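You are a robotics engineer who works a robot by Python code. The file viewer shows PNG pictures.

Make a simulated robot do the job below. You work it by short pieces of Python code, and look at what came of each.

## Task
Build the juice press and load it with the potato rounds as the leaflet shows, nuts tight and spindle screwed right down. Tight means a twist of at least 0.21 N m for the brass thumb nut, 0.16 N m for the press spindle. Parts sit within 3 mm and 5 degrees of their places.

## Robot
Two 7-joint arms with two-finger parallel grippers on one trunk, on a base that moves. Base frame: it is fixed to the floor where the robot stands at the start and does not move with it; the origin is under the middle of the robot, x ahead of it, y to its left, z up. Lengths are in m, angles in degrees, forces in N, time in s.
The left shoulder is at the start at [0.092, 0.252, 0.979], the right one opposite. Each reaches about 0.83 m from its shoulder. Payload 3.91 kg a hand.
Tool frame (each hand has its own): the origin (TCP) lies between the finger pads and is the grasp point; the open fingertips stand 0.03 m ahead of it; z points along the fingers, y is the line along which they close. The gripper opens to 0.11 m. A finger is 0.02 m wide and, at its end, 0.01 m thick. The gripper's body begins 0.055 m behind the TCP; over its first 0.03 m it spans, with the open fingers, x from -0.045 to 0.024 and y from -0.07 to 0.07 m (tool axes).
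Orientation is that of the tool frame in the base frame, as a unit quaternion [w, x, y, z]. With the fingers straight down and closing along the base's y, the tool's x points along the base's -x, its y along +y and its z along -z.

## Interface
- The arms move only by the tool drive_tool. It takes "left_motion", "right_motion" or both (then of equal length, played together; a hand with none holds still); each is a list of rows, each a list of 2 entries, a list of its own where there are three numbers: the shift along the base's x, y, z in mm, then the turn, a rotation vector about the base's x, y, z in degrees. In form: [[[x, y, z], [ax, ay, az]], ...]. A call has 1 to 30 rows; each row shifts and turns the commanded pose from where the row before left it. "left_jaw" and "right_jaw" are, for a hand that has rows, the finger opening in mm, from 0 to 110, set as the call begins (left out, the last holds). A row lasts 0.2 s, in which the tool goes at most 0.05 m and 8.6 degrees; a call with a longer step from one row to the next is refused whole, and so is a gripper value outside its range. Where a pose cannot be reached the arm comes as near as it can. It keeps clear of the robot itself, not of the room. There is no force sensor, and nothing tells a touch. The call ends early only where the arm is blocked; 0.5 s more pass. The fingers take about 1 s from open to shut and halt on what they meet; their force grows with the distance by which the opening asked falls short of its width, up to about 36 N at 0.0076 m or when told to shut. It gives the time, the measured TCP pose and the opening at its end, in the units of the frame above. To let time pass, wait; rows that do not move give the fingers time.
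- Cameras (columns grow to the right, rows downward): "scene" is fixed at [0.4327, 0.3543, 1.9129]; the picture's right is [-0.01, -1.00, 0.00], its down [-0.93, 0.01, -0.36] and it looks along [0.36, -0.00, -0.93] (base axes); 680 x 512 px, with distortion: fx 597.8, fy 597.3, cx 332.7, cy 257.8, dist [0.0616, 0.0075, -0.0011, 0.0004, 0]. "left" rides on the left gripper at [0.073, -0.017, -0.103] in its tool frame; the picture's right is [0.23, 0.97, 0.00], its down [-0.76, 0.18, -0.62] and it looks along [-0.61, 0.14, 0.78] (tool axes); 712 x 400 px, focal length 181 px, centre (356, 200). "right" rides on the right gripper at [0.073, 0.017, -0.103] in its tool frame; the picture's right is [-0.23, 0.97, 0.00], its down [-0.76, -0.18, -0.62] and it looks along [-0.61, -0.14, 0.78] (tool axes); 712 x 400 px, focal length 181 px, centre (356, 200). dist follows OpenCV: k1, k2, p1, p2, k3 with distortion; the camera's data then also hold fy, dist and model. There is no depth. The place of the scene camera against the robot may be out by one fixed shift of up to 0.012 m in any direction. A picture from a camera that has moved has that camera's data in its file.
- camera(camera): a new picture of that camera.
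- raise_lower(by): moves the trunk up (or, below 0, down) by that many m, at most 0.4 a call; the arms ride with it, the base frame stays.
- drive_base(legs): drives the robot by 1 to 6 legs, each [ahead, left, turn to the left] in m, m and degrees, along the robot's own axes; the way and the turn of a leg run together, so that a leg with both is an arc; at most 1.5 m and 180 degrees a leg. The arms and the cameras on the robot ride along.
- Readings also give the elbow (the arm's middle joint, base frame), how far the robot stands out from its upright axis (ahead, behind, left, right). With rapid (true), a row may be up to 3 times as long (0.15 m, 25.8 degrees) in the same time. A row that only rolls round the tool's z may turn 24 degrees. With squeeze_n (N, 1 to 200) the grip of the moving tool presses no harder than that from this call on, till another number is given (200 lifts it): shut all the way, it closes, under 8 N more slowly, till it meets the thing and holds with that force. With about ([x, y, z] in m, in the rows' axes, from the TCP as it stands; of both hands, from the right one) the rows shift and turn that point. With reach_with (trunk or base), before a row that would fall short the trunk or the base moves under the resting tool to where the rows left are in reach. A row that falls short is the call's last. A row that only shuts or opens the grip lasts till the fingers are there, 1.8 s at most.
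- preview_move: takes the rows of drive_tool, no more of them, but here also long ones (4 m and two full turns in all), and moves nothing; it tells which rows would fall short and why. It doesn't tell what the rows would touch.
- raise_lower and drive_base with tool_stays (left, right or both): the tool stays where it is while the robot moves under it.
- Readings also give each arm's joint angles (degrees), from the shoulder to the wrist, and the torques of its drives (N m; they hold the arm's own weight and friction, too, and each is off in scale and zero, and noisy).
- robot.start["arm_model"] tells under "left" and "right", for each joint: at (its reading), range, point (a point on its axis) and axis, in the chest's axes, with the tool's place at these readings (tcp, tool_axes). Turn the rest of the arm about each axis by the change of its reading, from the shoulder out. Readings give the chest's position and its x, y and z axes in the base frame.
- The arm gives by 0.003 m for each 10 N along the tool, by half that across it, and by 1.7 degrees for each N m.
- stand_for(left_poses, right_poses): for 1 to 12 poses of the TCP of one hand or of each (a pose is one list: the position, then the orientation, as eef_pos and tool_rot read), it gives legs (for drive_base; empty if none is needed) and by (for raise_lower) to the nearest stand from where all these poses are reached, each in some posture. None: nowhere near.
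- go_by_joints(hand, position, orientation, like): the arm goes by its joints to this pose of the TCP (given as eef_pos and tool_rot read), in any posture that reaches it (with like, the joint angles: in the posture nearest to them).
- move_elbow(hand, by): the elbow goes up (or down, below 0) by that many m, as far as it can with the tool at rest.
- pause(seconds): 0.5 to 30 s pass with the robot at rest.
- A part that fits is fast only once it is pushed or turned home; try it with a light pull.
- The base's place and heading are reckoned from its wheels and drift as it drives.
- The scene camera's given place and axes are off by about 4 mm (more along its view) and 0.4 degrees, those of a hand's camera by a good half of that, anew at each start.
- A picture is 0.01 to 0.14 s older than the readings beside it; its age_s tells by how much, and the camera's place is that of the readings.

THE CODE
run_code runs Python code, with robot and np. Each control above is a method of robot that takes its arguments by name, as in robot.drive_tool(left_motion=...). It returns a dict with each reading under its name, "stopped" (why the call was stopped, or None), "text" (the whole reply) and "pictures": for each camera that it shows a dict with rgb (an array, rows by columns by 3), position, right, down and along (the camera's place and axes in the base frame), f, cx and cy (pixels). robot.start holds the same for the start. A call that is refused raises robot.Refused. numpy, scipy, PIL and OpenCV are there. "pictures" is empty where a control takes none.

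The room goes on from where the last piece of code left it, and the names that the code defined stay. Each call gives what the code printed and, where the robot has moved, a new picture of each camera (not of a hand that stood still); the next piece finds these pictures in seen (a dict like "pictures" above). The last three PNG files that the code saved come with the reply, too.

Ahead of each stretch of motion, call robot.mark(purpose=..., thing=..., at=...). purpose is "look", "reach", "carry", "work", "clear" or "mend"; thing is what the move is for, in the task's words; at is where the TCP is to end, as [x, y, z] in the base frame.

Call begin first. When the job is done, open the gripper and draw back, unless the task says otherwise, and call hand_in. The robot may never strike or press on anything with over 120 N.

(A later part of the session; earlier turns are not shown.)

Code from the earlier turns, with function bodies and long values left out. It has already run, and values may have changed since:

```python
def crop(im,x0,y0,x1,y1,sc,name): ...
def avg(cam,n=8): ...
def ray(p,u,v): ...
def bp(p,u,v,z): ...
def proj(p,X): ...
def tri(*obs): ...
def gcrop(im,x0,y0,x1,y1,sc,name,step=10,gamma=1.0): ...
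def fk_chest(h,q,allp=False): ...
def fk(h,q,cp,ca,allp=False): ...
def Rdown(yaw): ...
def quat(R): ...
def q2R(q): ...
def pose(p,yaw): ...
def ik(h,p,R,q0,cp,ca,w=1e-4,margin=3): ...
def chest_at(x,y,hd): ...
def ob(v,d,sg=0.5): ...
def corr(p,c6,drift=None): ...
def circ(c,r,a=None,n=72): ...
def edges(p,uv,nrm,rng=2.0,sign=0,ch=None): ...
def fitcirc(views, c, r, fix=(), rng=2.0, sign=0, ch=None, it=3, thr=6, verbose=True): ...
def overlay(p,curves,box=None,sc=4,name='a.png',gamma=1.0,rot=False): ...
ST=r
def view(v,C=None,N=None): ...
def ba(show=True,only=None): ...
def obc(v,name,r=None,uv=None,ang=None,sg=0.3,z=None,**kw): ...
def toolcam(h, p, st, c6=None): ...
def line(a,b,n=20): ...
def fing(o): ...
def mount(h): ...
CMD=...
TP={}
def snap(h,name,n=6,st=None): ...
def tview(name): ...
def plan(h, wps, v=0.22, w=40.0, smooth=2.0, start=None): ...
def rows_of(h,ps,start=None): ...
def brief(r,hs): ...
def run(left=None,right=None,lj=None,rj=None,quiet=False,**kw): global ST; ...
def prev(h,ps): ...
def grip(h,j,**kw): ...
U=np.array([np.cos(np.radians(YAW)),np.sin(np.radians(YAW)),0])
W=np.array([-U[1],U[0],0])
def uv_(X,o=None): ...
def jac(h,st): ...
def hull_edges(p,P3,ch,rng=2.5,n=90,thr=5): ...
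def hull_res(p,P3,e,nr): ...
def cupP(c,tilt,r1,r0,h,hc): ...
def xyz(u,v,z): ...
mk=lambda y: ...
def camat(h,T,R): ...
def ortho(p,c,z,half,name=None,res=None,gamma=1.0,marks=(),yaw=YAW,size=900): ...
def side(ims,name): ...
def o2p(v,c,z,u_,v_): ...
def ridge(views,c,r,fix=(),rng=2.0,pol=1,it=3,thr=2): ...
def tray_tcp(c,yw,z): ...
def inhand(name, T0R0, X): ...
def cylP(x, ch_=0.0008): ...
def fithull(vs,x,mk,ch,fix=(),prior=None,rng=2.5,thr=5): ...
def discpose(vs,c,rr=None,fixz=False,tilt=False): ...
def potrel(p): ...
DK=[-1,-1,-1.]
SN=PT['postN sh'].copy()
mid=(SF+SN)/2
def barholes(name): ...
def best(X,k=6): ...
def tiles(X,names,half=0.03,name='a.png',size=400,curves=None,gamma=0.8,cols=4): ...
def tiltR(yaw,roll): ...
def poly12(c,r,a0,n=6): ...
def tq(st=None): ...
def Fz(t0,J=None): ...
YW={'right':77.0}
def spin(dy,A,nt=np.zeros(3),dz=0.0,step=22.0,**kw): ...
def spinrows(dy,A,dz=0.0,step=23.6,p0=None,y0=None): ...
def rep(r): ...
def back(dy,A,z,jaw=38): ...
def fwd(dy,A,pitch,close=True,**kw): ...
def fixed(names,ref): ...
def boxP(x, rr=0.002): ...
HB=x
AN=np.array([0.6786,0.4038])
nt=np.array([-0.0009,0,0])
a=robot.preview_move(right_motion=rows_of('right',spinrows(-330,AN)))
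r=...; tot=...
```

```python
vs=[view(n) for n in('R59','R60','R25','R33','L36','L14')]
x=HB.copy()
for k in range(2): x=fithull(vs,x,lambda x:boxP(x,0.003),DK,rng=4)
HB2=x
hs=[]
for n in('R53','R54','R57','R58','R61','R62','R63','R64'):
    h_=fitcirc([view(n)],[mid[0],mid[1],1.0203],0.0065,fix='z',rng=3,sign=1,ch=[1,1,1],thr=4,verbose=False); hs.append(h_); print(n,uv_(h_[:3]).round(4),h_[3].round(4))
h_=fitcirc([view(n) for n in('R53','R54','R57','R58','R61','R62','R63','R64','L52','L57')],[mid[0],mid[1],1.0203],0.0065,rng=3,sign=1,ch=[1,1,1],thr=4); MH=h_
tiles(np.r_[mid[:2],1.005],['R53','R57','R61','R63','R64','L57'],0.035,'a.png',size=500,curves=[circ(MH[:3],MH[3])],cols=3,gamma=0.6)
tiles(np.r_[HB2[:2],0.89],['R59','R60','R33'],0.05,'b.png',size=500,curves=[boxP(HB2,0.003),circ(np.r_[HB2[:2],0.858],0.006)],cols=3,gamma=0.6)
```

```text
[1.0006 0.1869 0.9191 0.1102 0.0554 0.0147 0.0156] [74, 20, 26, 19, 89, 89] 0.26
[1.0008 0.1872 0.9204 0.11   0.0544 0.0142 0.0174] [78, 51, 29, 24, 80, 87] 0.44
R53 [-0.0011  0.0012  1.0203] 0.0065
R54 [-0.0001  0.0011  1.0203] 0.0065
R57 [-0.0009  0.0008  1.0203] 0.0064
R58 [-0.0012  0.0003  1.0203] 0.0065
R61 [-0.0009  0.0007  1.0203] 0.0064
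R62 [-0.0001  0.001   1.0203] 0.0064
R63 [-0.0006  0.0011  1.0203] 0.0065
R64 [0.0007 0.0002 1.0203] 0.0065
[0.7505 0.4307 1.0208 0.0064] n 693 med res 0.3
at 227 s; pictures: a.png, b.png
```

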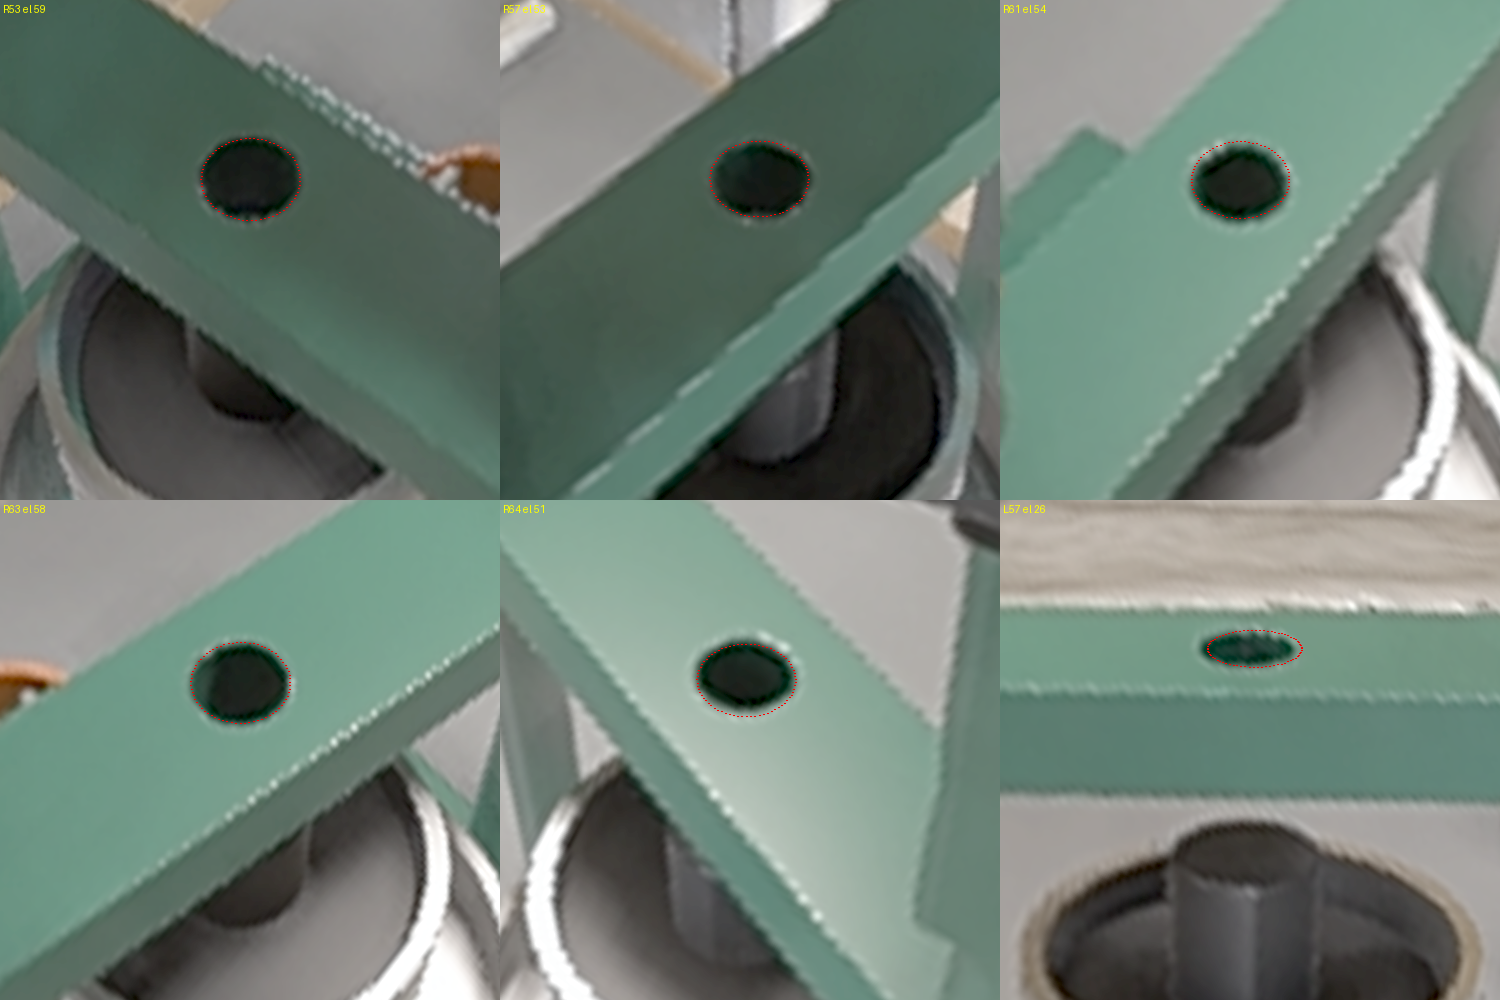

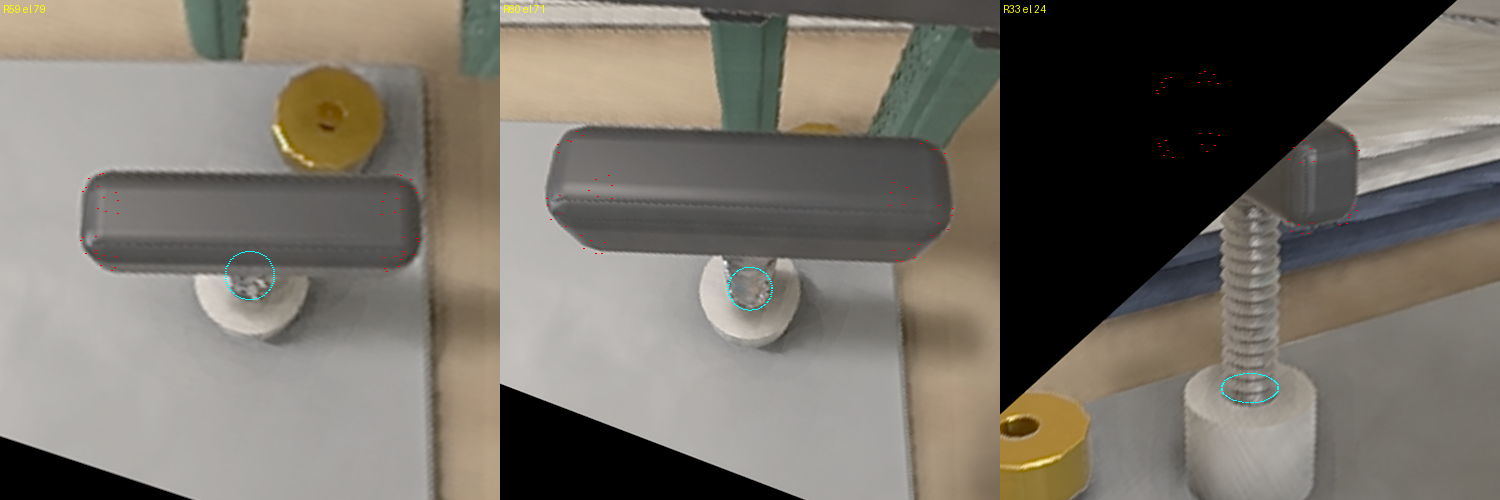

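```python
c=CMD['right'][0].copy()
robot.mark(purpose='clear',thing='brass thumb nut',at=[float(c[0]),float(c[1]),1.09])
grip('right',42,quiet=True)
g3=np.array([1.0007+0.0002,0.1870-0.0006,0.928])
psr=plan('right',[(c+[0,0,0.035],None,0.12),(xyz(0.0,-0.12,1.085),-20),(np.r_[g3[:2],0.995],20),(g3,20,0.10)],v=0.25,w=42)
a=robot.preview_move(right_motion=rows_of('right',psr)); print(a['text'],len(psr)); assert 'every row' in a['text']
robot.mark(purpose='reach',thing='press spindle',at=[float(x) for x in g3])
r=run(right=psr+[psr[-1]],rj=70); YW['right']=20.
q=snap('right','R65'); T,R=TP['R65']
hb=np.array([T[0],T[1],0.920,0.110,0.054,0.014,0.016])
x=fithull([q],hb,lambda x:boxP(x,0.003),DK,fix=(4,5,6),rng=4); print('handle in tool',R.T@(x[:3]-T))
x=fithull([q],hb,lambda x:boxP(x,0.003),DK,fix=(2,4,5,6),rng=4); print('handle in tool',R.T@(x[:3]-T))
side([ortho(q,T,0.920,0.045,size=900,gamma=0.6,yaw=20,marks=[boxP(hb,0.003),circ([T[0],T[1],0.858],0.006)])],'a.png')
```

```text
every row is in reach 15
t 231.5 stopped None
  right [1.002, 0.1867, 0.9254] open 0.0704 q [111.6, 46.5, -99.3, 82.8, -89.8, 80.1, -144.2] tau [20.37, 0.99, 7.83, -2.2, -0.14, -0.11, -0.01]
R65 TCP [1.0015 0.1863 0.9254] cam-cmd [ 0.1 -0.5 -2.6] eef-cmd [ 1.1  0.3 -2.6] rot-cmd [-0.27 -0.33 -0.16] open 0.0704
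[0.9992 0.1865 0.9224 0.1099 0.054  0.014  0.016 ] [89] 0.32
handle in tool [0.0021 0.001  0.003 ]
[1.001  0.1861 0.92   0.112  0.054  0.014  0.016 ] [69] 0.49
handle in tool [0.0006 0.     0.0054]
at 232 s; pictures: scene, right, a.png
```

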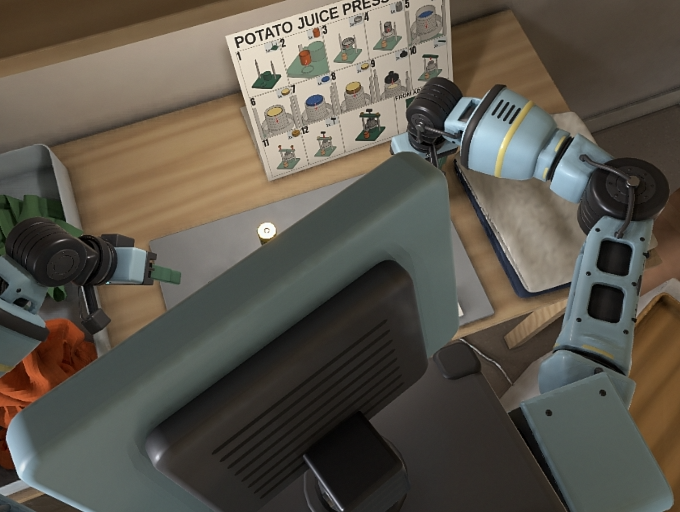

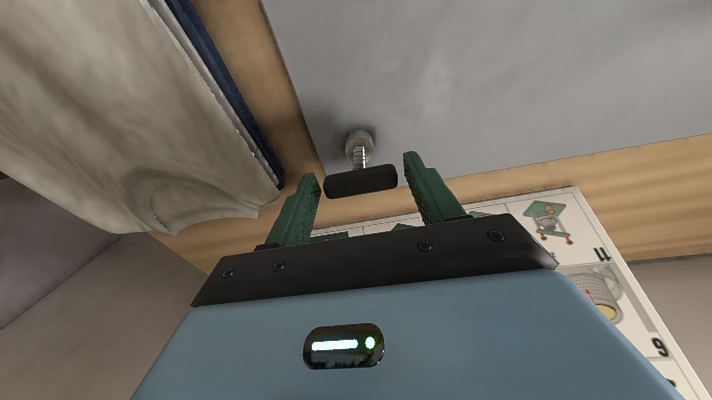

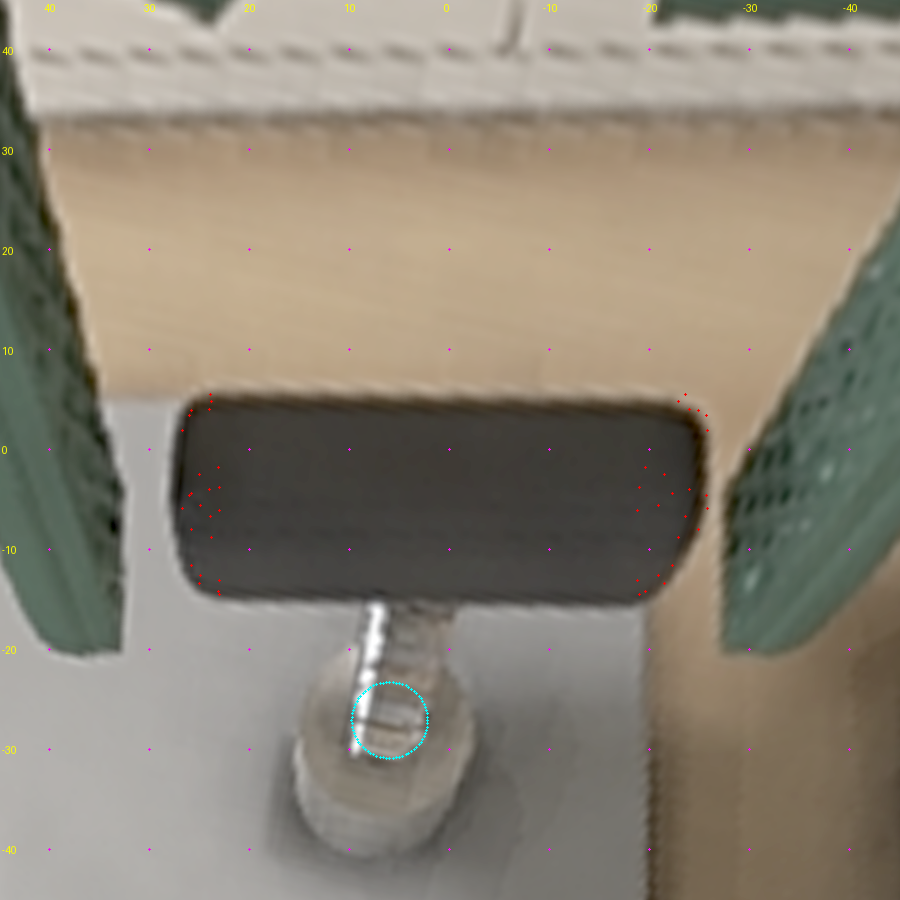

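```python
grip('right',0,squeeze_n=200)
c=CMD['right'][0].copy()
robot.mark(purpose='carry',thing='press spindle',at=[float(MH[0]),float(MH[1]),1.10])
r=run(right=plan('right',[(c+[0,0,0.03],None,0.07),(c+[0,0,0.07],None,0.15)],smooth=1))
q=snap('right','R66'); T,R=TP['R66']
gcrop(q['rgb'],290,90,440,220,7,'a.png',step=10,gamma=0.7)
```

```text
t 232.6 stopped None
  right [1.002, 0.1866, 0.9253] open 0.0554 q [111.6, 46.6, -99.2, 82.8, -89.8, 80.1, -144.2] tau [20.84, 0.56, 7.92, -2.39, -0.08, -0.01, 0.01]
t 234.0 stopped None
  right [0.9994, 0.1861, 0.9947] open 0.0554 q [117.5, 47.4, -96.1, 84.2, -86.9, 87.9, -144.0] tau [21.38, 0.01, 8.43, -2.4, -0.05, 0.05, 0.05]
R66 TCP [1.     0.186  0.9946] cam-cmd [-0.4 -0.6 -3.4] eef-cmd [-1.5 -0.3 -3.3] rot-cmd [-0.21 -0.23 -0.15] open 0.0554
at 234 s; pictures: scene, right, a.png
```

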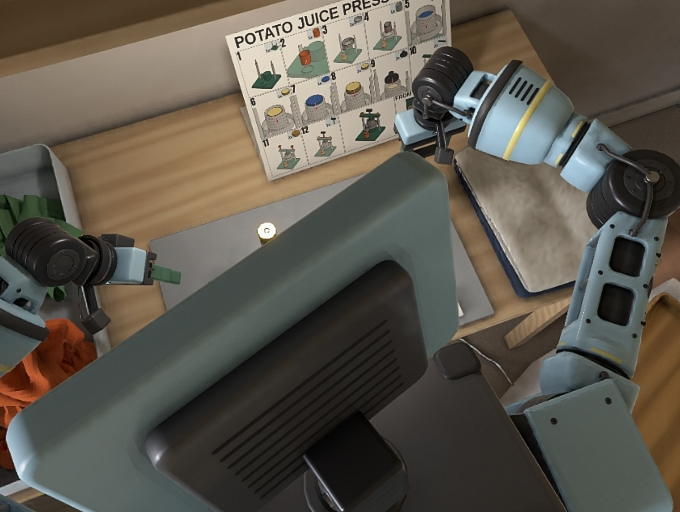

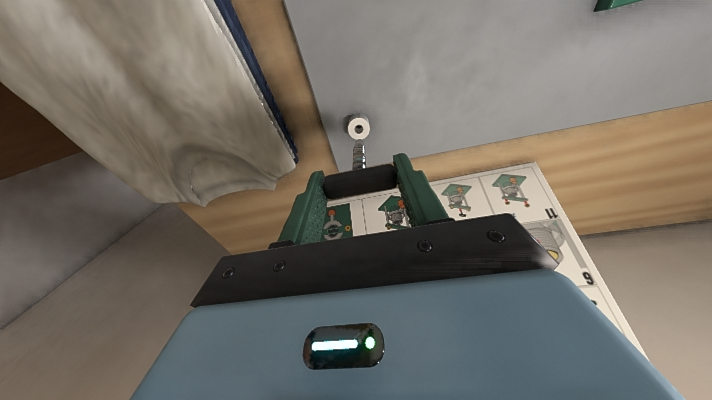

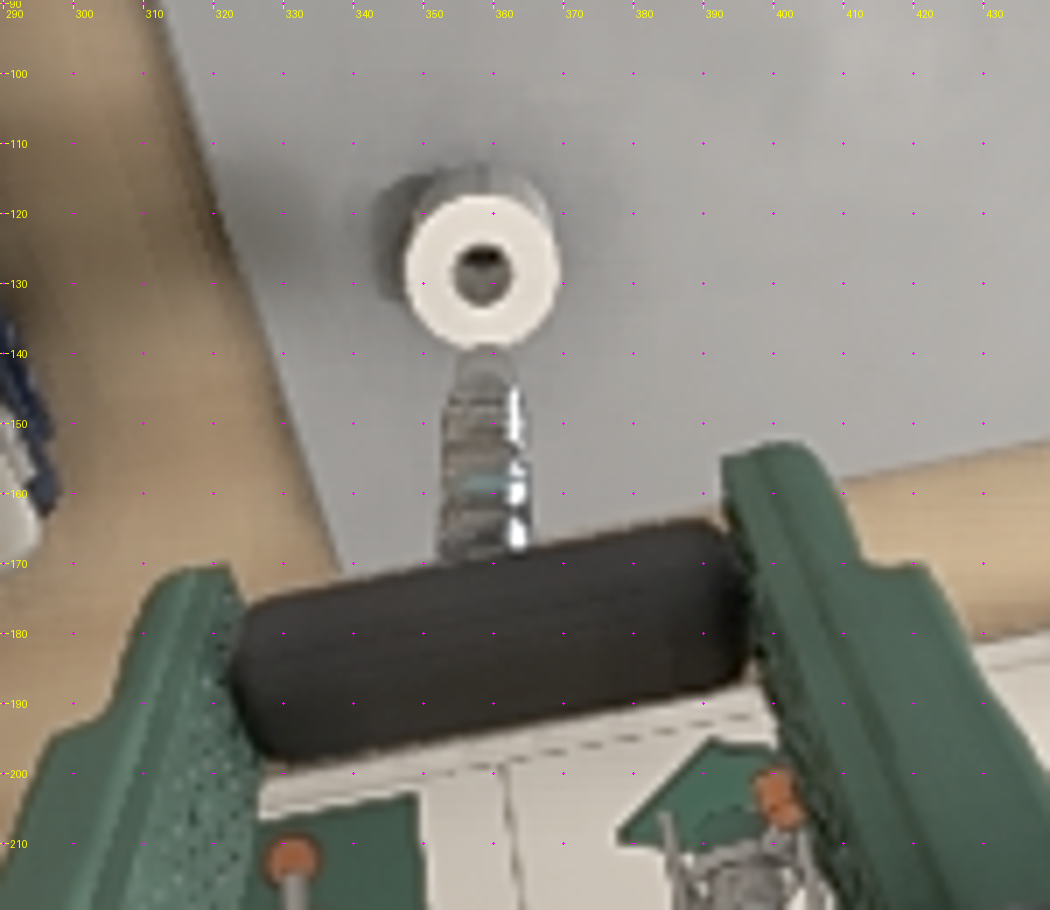

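```python
c=CMD['right'][0].copy(); Y0=89
hov=np.array([MH[0]+0.0007,MH[1]-0.0005,1.124])
psr=plan('right',[(xyz(0.03,-0.10,1.14),68),(np.r_[hov[:2],1.14],85),(hov,Y0,0.05)],v=0.24,w=42)
a=robot.preview_move(right_motion=rows_of('right',psr)); print(a['text'],len(psr)); assert 'every row' in a['text']
r=run(right=psr+[psr[-1]]); YW['right']=float(Y0)
q=snap('right','R67'); p=snap('left','L58'); T,R=TP['R67']
cv=[np.vstack([circ(T+R@[0,0,z],0.006) for z in(0.022,0.06)]+[circ(T+R@[0,0,0.092],0.0045)]),circ(MH[:3],MH[3])]
tiles(np.r_[MH[:2],1.06],['L58'],0.05,'a.png',size=1100,curves=cv,gamma=0.7)
tiles(np.r_[MH[:2],1.035],['R67'],0.03,'b.png',size=900,curves=cv,gamma=0.7)
```

```text
every row is in reach 12
t 236.6 stopped None
  right [0.7514, 0.4304, 1.1203] open 0.055 q [128.7, 15.0, -85.3, 101.0, -73.1, 95.8, -162.2] tau [19.58, 2.0, 8.09, -3.72, -0.11, -0.06, 0.04]
R67 TCP [0.7513 0.4307 1.1199] cam-cmd [-0.1  0.8 -4.4] eef-cmd [ 0.2  0.2 -3.7] rot-cmd [-0.15 -0.16 -0.08] open 0.055
L58 TCP [0.7492 0.6312 1.0411] cam-cmd [ 0.4  0.4 -0.3] eef-cmd [-0.3  0.1 -1.6] rot-cmd [0.1  0.02 0.01] open 0.0459
at 237 s; pictures: scene, right, a.png, b.png
```

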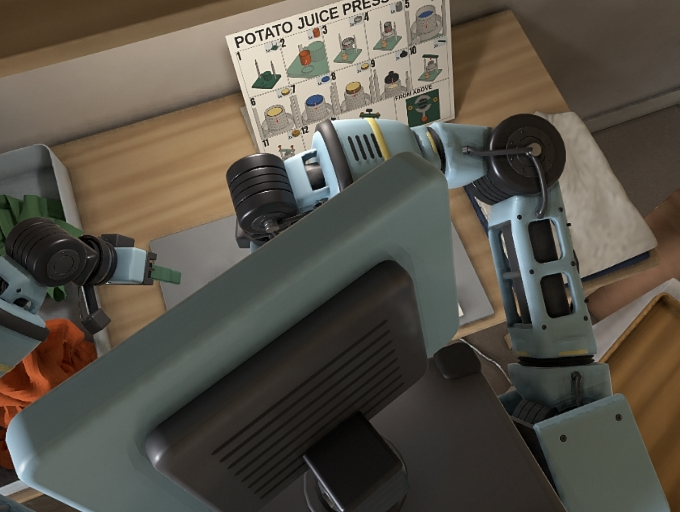

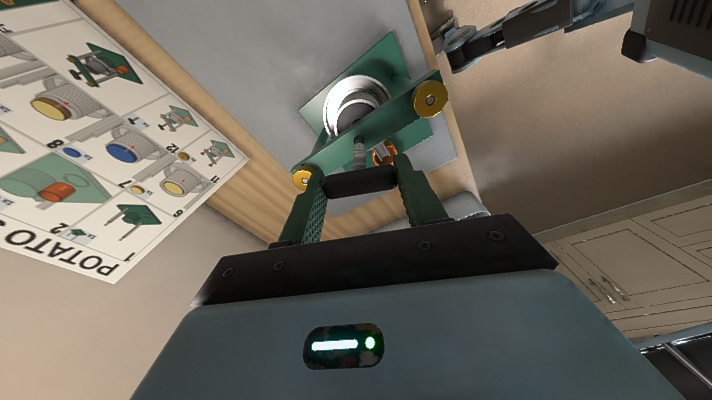

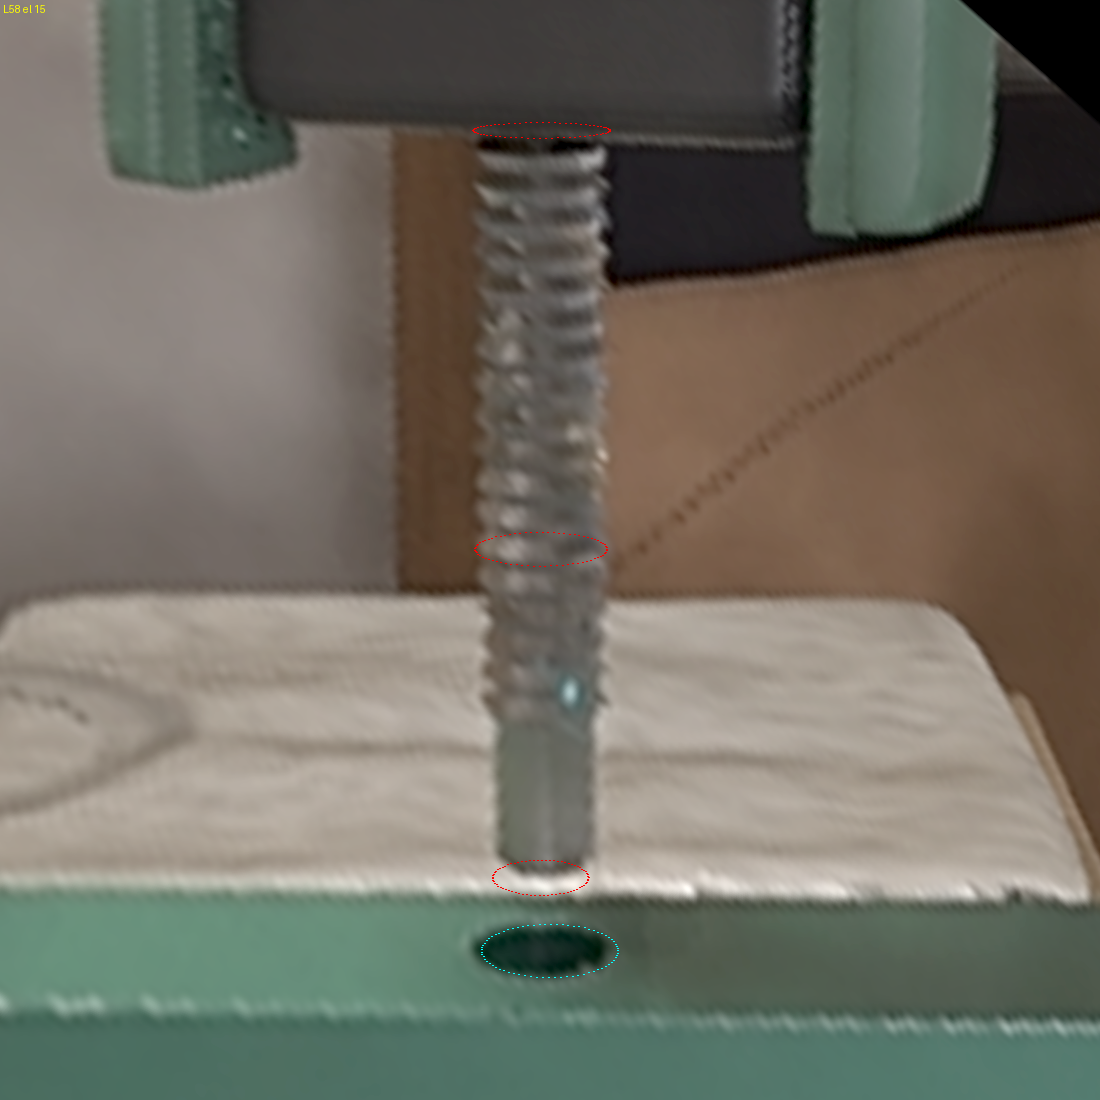

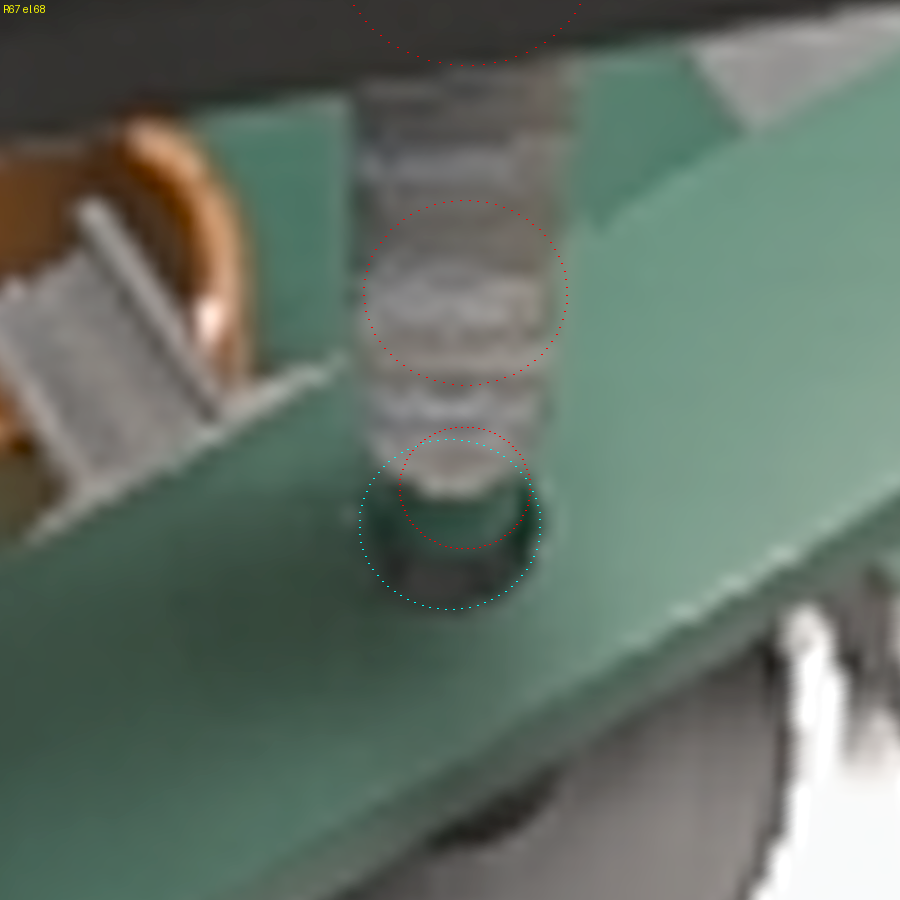

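```python
J0=jac('right',ST); t0=tq()
c=CMD['right'][0]+0.0003*U+0.0011*W
r=run(right=plan('right',[(c-[0,0,0.005],None,0.03),(c-[0,0,0.021],None,0.03)],smooth=1),quiet=True); f=Fz(t0); rep(r); print('F %.1f'%f)
if f<3:
    t0=(t0+tq())/2
    for k in range(5):
        r=run(right=[(CMD['right'][0]-[0,0,0.003],CMD['right'][1])],quiet=True); f=Fz(t0); rep(r); print('F %.1f'%f)
        if f>3: break
q=snap('right','R68'); p=snap('left','L59'); T,R=TP['R68']
tiles(np.r_[MH[:2],1.03],['L59'],0.055,'a.png',size=1100,gamma=0.7)
```

```text
t 237.9 yaw 89 j7 -161.4 eef [0.7509, 0.4309, 1.0992] cmd z 1.1030 open 0.055 tau [19.6, 1.83, 8.3, -3.63, -0.11, -0.09, 0.02]
F -0.3
t 238.6 yaw 89 j7 -161.4 eef [0.7514, 0.4313, 1.0967] cmd z 1.1000 open 0.055 tau [19.14, 1.63, 8.06, -3.82, -0.11, -0.04, -0.02]
F 0.9
t 239.1 yaw 89 j7 -161.3 eef [0.7515, 0.4303, 1.0934] cmd z 1.0970 open 0.055 tau [19.23, 1.07, 7.37, -3.65, -0.51, -0.17, 0.08]
F 1.7
t 239.5 yaw 89 j7 -161.3 eef [0.7515, 0.4303, 1.0934] cmd z 1.0940 open 0.055 tau [16.3, 0.72, 5.95, -3.48, -0.18, -0.18, 0.0]
F 8.2
R68 TCP [0.7511 0.4303 1.0934] cam-cmd [-0.4 -1.  -0.6] eef-cmd [ 0.4 -1.  -0.6] rot-cmd [-0.14 -0.45 -0.1 ] open 0.055
L59 TCP [0.7489 0.6311 1.0413] cam-cmd [ 0.1  0.3 -0.1] eef-cmd [-0.6 -0.1 -1.4] rot-cmd [0.11 0.   0.02] open 0.0459
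at 240 s; pictures: scene, right, a.png
```

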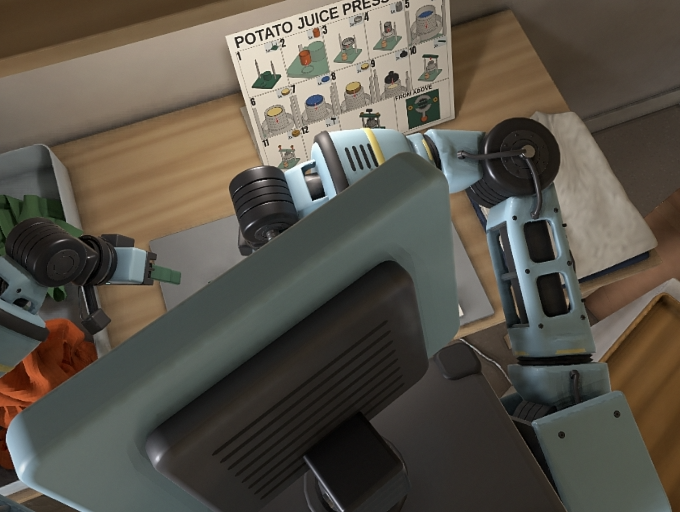

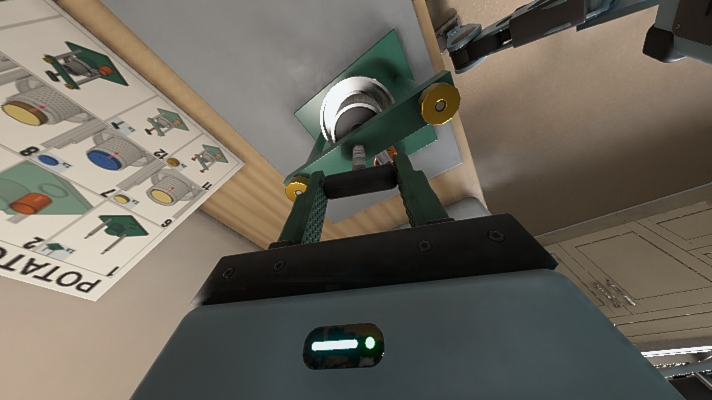

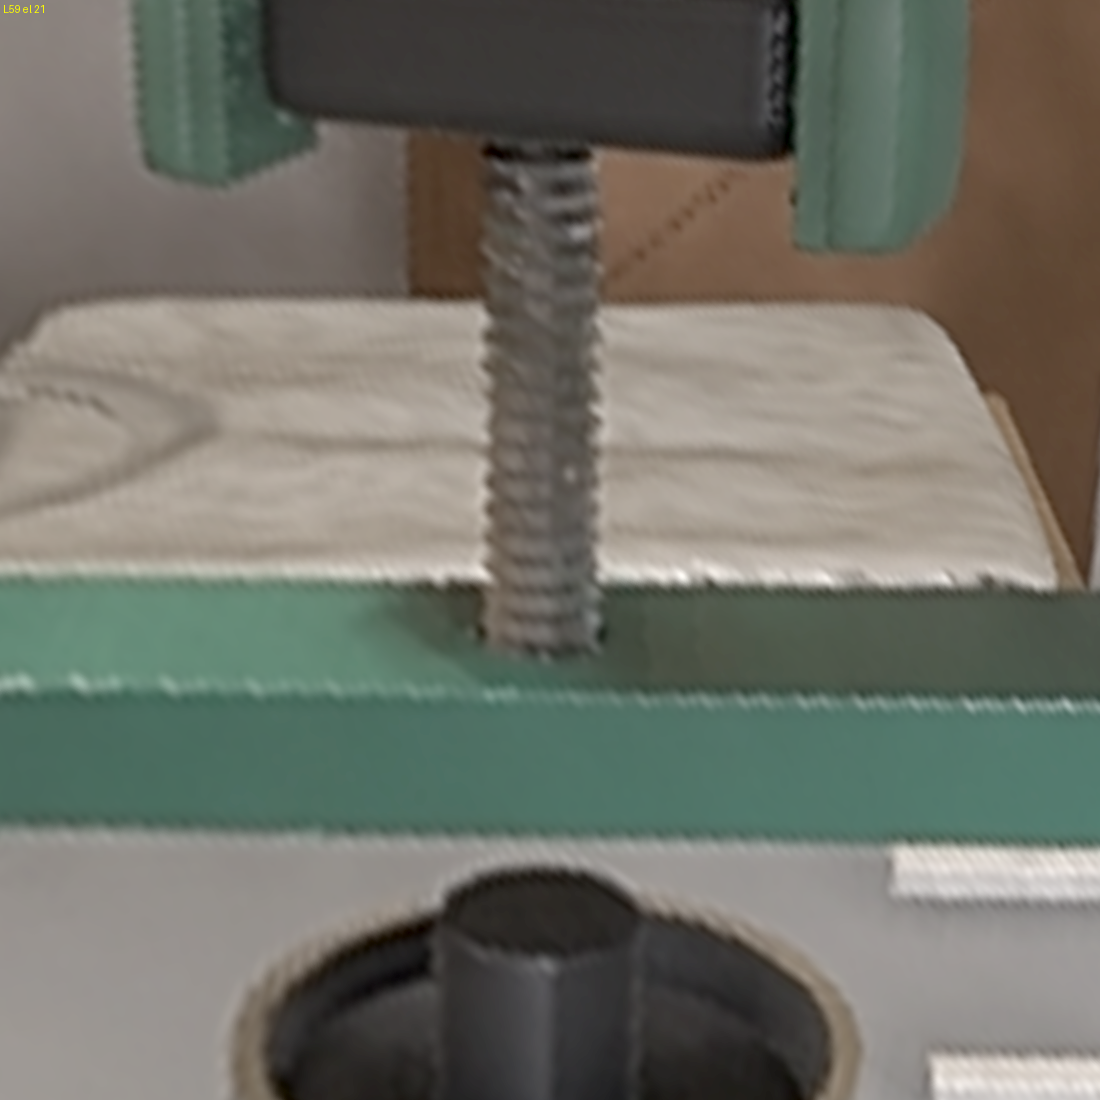

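```python
AS=CMD['right'][0][:2].copy()-np.array([0,0.0003]); print(AS)
a=robot.preview_move(right_motion=rows_of('right',spinrows(-330,AS))); print(a['text']); assert 'every row' in a['text']
robot.mark(purpose='work',thing='press spindle',at=[float(AS[0]),float(AS[1]),1.079])
r=fwd(330,AS,0.0015,close=False)
q=snap('right','R69'); p=snap('left','L60')
tiles(np.r_[MH[:2],1.045],fixed(['L59','L60'],'L59'),0.06,'a.png',size=800,gamma=0.7)
```

```text
[0.7511 0.431 ]
every row is in reach
t 242.8 yaw -241 j7 144.3 eef [0.7502, 0.4304, 1.0915] cmd z 1.0926 open 0.055 tau [15.74, 3.92, 3.07, -6.59, -0.55, -0.1, 0.07]
R69 TCP [0.7503 0.4306 1.0911] cam-cmd [-0.7 -0.3 -2. ] eef-cmd [-0.9 -0.6 -1.1] rot-cmd [ 0.29 -0.15  0.17] open 0.055
L60 TCP [0.7489 0.6311 1.0412] cam-cmd [ 0.1  0.3 -0.2] eef-cmd [-0.7  0.  -1.5] rot-cmd [0.11 0.01 0.02] open 0.0459
at 243 s; pictures: scene, right, a.png
```

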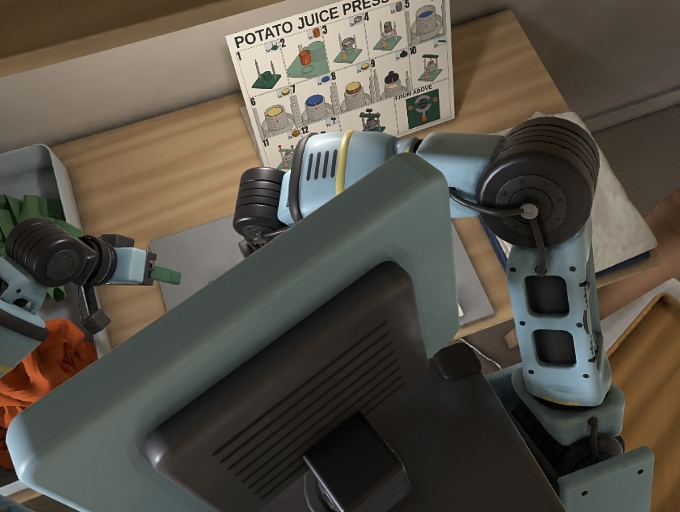

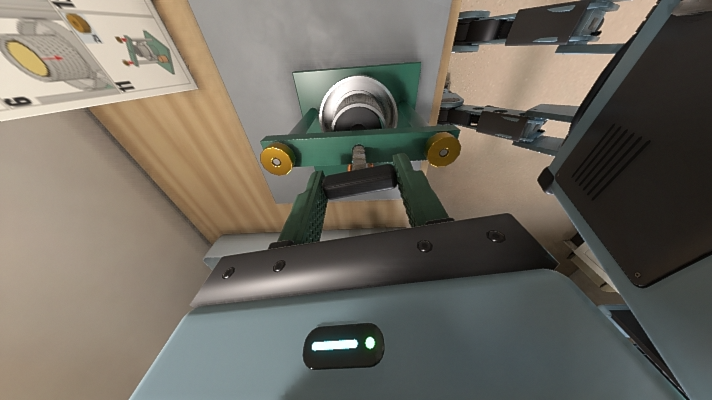

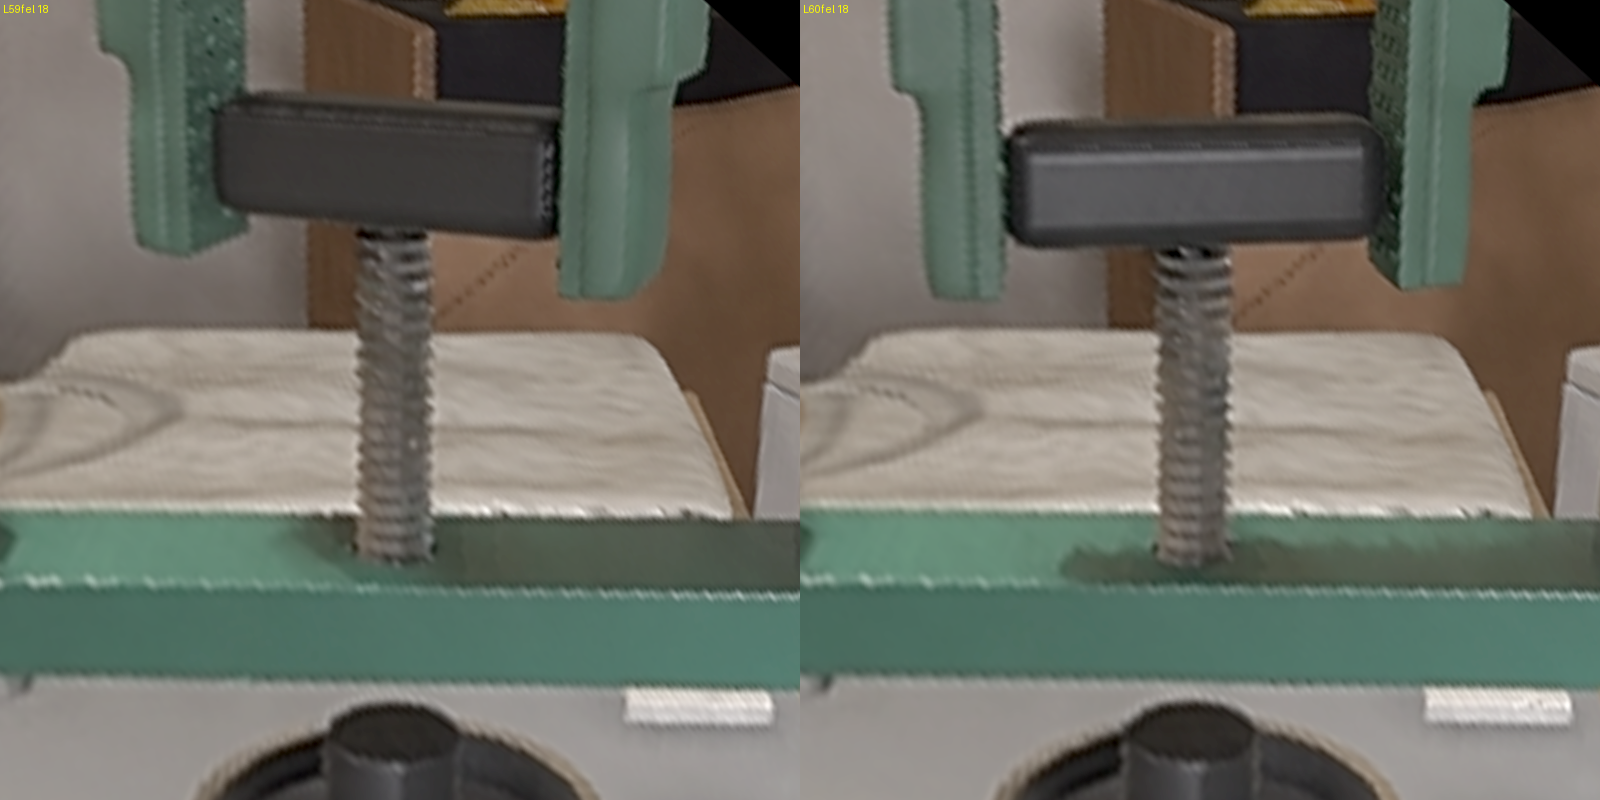

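```python
print({k:v for k,v in ST.items() if 'allow' in k or k=='right_joint angles' or k=='right_elbow'})
ps=spinrows(-26,AS); print(robot.preview_move(right_motion=rows_of('right',ps))['text'])
ps=[(CMD['right'][0],Rdown(y)) for y in [-254,-267]+list(np.linspace(-267,93,15)[1:])+list(np.linspace(93,-267,15)[1:])]
print(len(ps),robot.preview_move(right_motion=rows_of('right',ps[:16]))['text'])
```

```text
{'right_joint angles': [164.1, 2.6, -129.8, 103.1, -36.5, 57.1, 144.3], 'right_elbow': [0.7023, 0.1624, 1.4271], "right joints allow a turn about the tool's z of": [30.0, -340.0]}
every row is in reach
30 every row is in reach
at 243 s; pictures: scene
```

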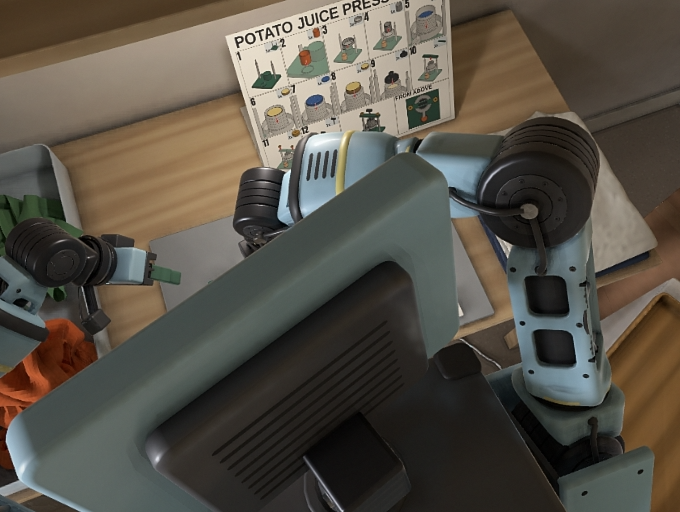

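```python
r=fwd(25,AS,0.003,close=False)
AS=np.array([0.7512,0.4308])
for z in(1.0935,1.0905):
    back(360,AS,z,jaw=68)
    r=fwd(360,AS,0.003)
    if r['right_joint torques'][6]>0.17: break
q=snap('right','R70'); p=snap('left','L61')
tiles(np.r_[MH[:2],1.03],fixed(['L60','L61'],'L59'),0.06,'a.png',size=800,gamma=0.7)
```

```text
t 243.5 yaw -266 j7 168.8 eef [0.7505, 0.4305, 1.0913] cmd z 1.0924 open 0.055 tau [15.17, 3.74, 3.34, -5.93, -0.07, -0.3, 0.04]
t 247.7 yaw 94 j7 -165.9 eef [0.7516, 0.4312, 1.09] cmd z 1.0935 open 0.0681 tau [20.02, 0.5, 7.77, -3.07, -0.1, -0.05, 0.03]
t 251.9 yaw -266 j7 173.3 eef [0.7518, 0.4315, 1.087] cmd z 1.0905 open 0.0552 tau [17.83, 4.06, 4.51, -6.91, -0.36, -0.22, 0.08]
t 256.2 yaw 94 j7 -165.9 eef [0.7522, 0.4316, 1.0867] cmd z 1.0905 open 0.0681 tau [19.32, 1.56, 8.2, -2.96, 0.05, -0.07, 0.05]
t 260.3 yaw -266 j7 172.8 eef [0.7514, 0.4304, 1.0842] cmd z 1.0875 open 0.0551 tau [17.82, 4.4, 3.9, -7.07, -0.64, -0.01, 0.09]
R70 TCP [0.7506 0.4312 1.0833] cam-cmd [-1.5  1.1 -5. ] eef-cmd [ 0.2 -0.4 -3.3] rot-cmd [ 0.23  0.05 -0.03] open 0.0551
L61 TCP [0.7489 0.6314 1.041 ] cam-cmd [ 0.1  0.7 -0.4] eef-cmd [-0.7  0.2 -1.7] rot-cmd [0.1  0.03 0.06] open 0.0459
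at 260 s; pictures: scene, right, a.png
```

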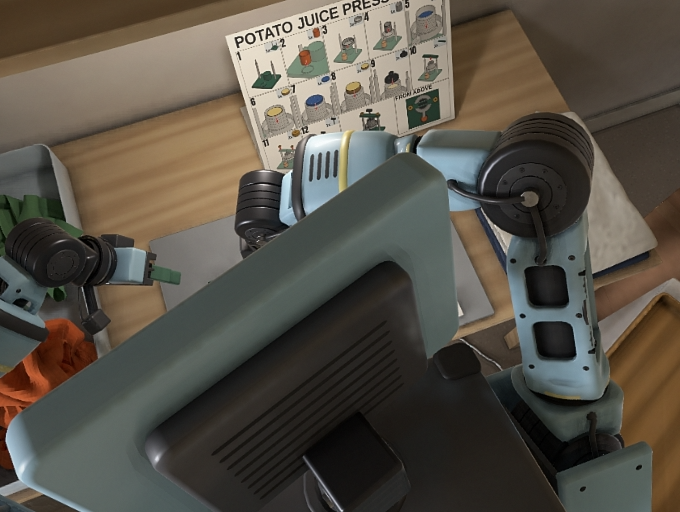

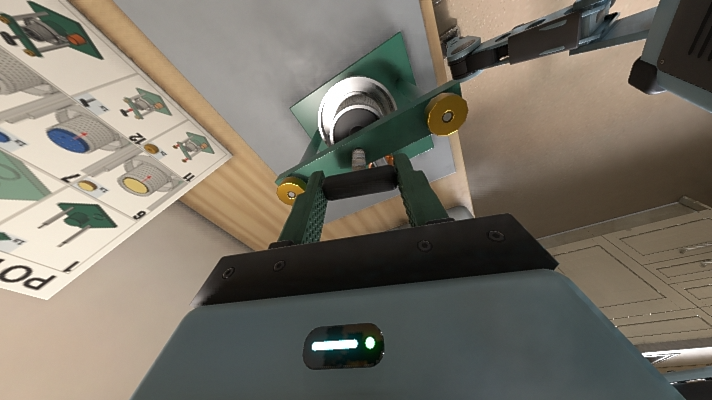

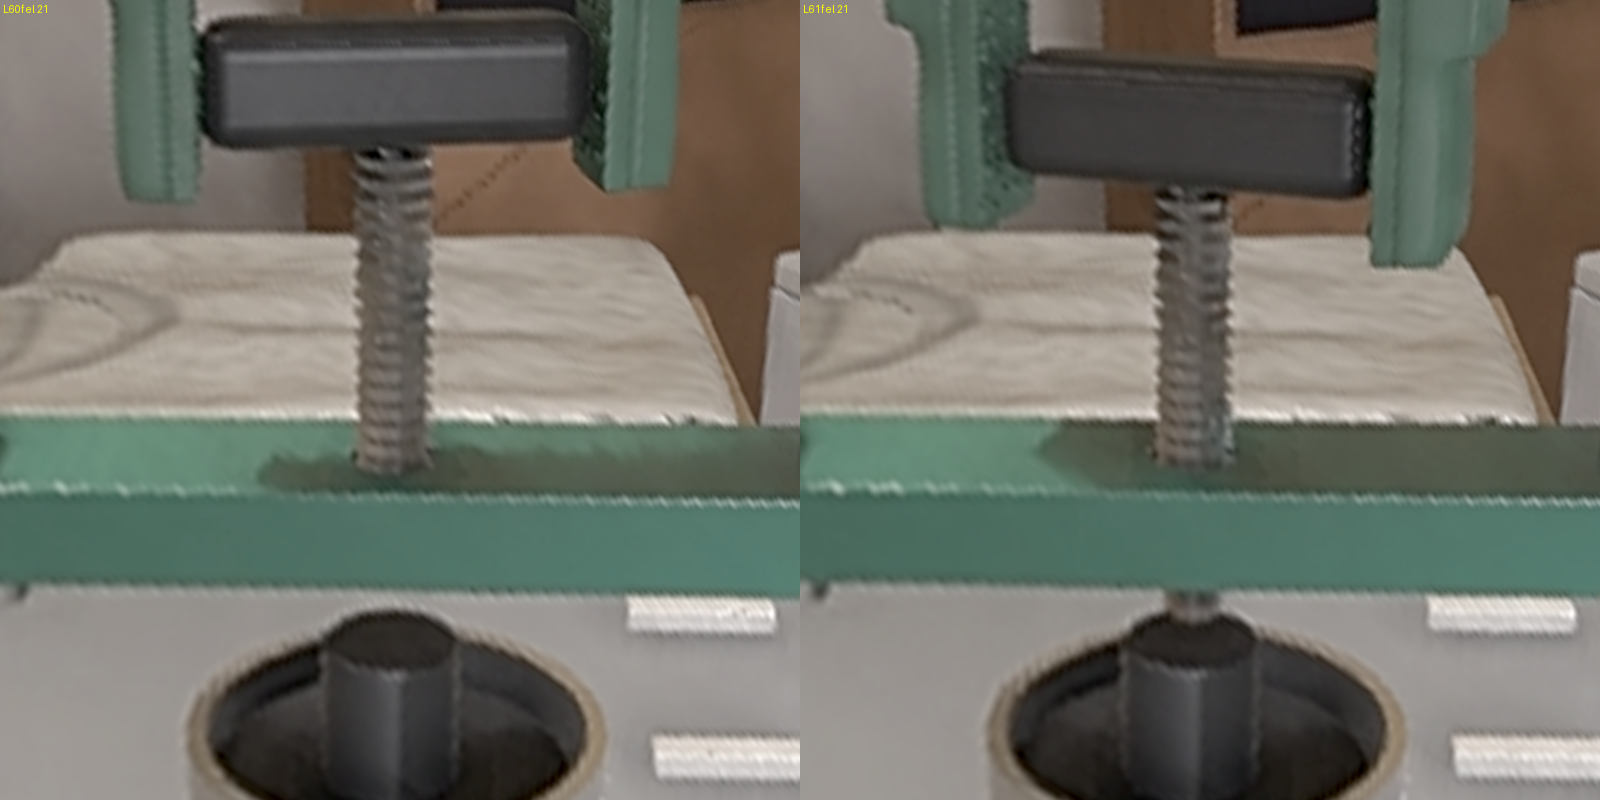

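```python
back(360,AS,1.0875,jaw=68)
r=fwd(360,AS,0.003)
q=snap('right','R71'); p=snap('left','L62')
tiles(np.r_[MH[:2],0.992],fixed(['L61','L62'],'L59'),0.025,'a.png',size=800,gamma=0.55)
```

```text
t 264.6 yaw 94 j7 -166.1 eef [0.7518, 0.4306, 1.0845] cmd z 1.0875 open 0.0681 tau [19.1, 1.43, 8.17, -3.54, -0.04, -0.03, -0.01]
t 268.8 yaw -266 j7 172.2 eef [0.7514, 0.4311, 1.0816] cmd z 1.0845 open 0.055 tau [16.7, 5.42, 4.09, -7.54, -0.28, 0.07, 0.24]
R71 TCP [0.7509 0.4309 1.0813] cam-cmd [-0.9 -0.2 -3.4] eef-cmd [ 0.2  0.3 -2.9] rot-cmd [0.15 0.13 0.8 ] open 0.055
L62 TCP [0.7491 0.6313 1.0409] cam-cmd [ 0.3  0.6 -0.4] eef-cmd [-0.4  0.1 -1.8] rot-cmd [0.1  0.03 0.06] open 0.0459
at 269 s; pictures: scene, a.png
```

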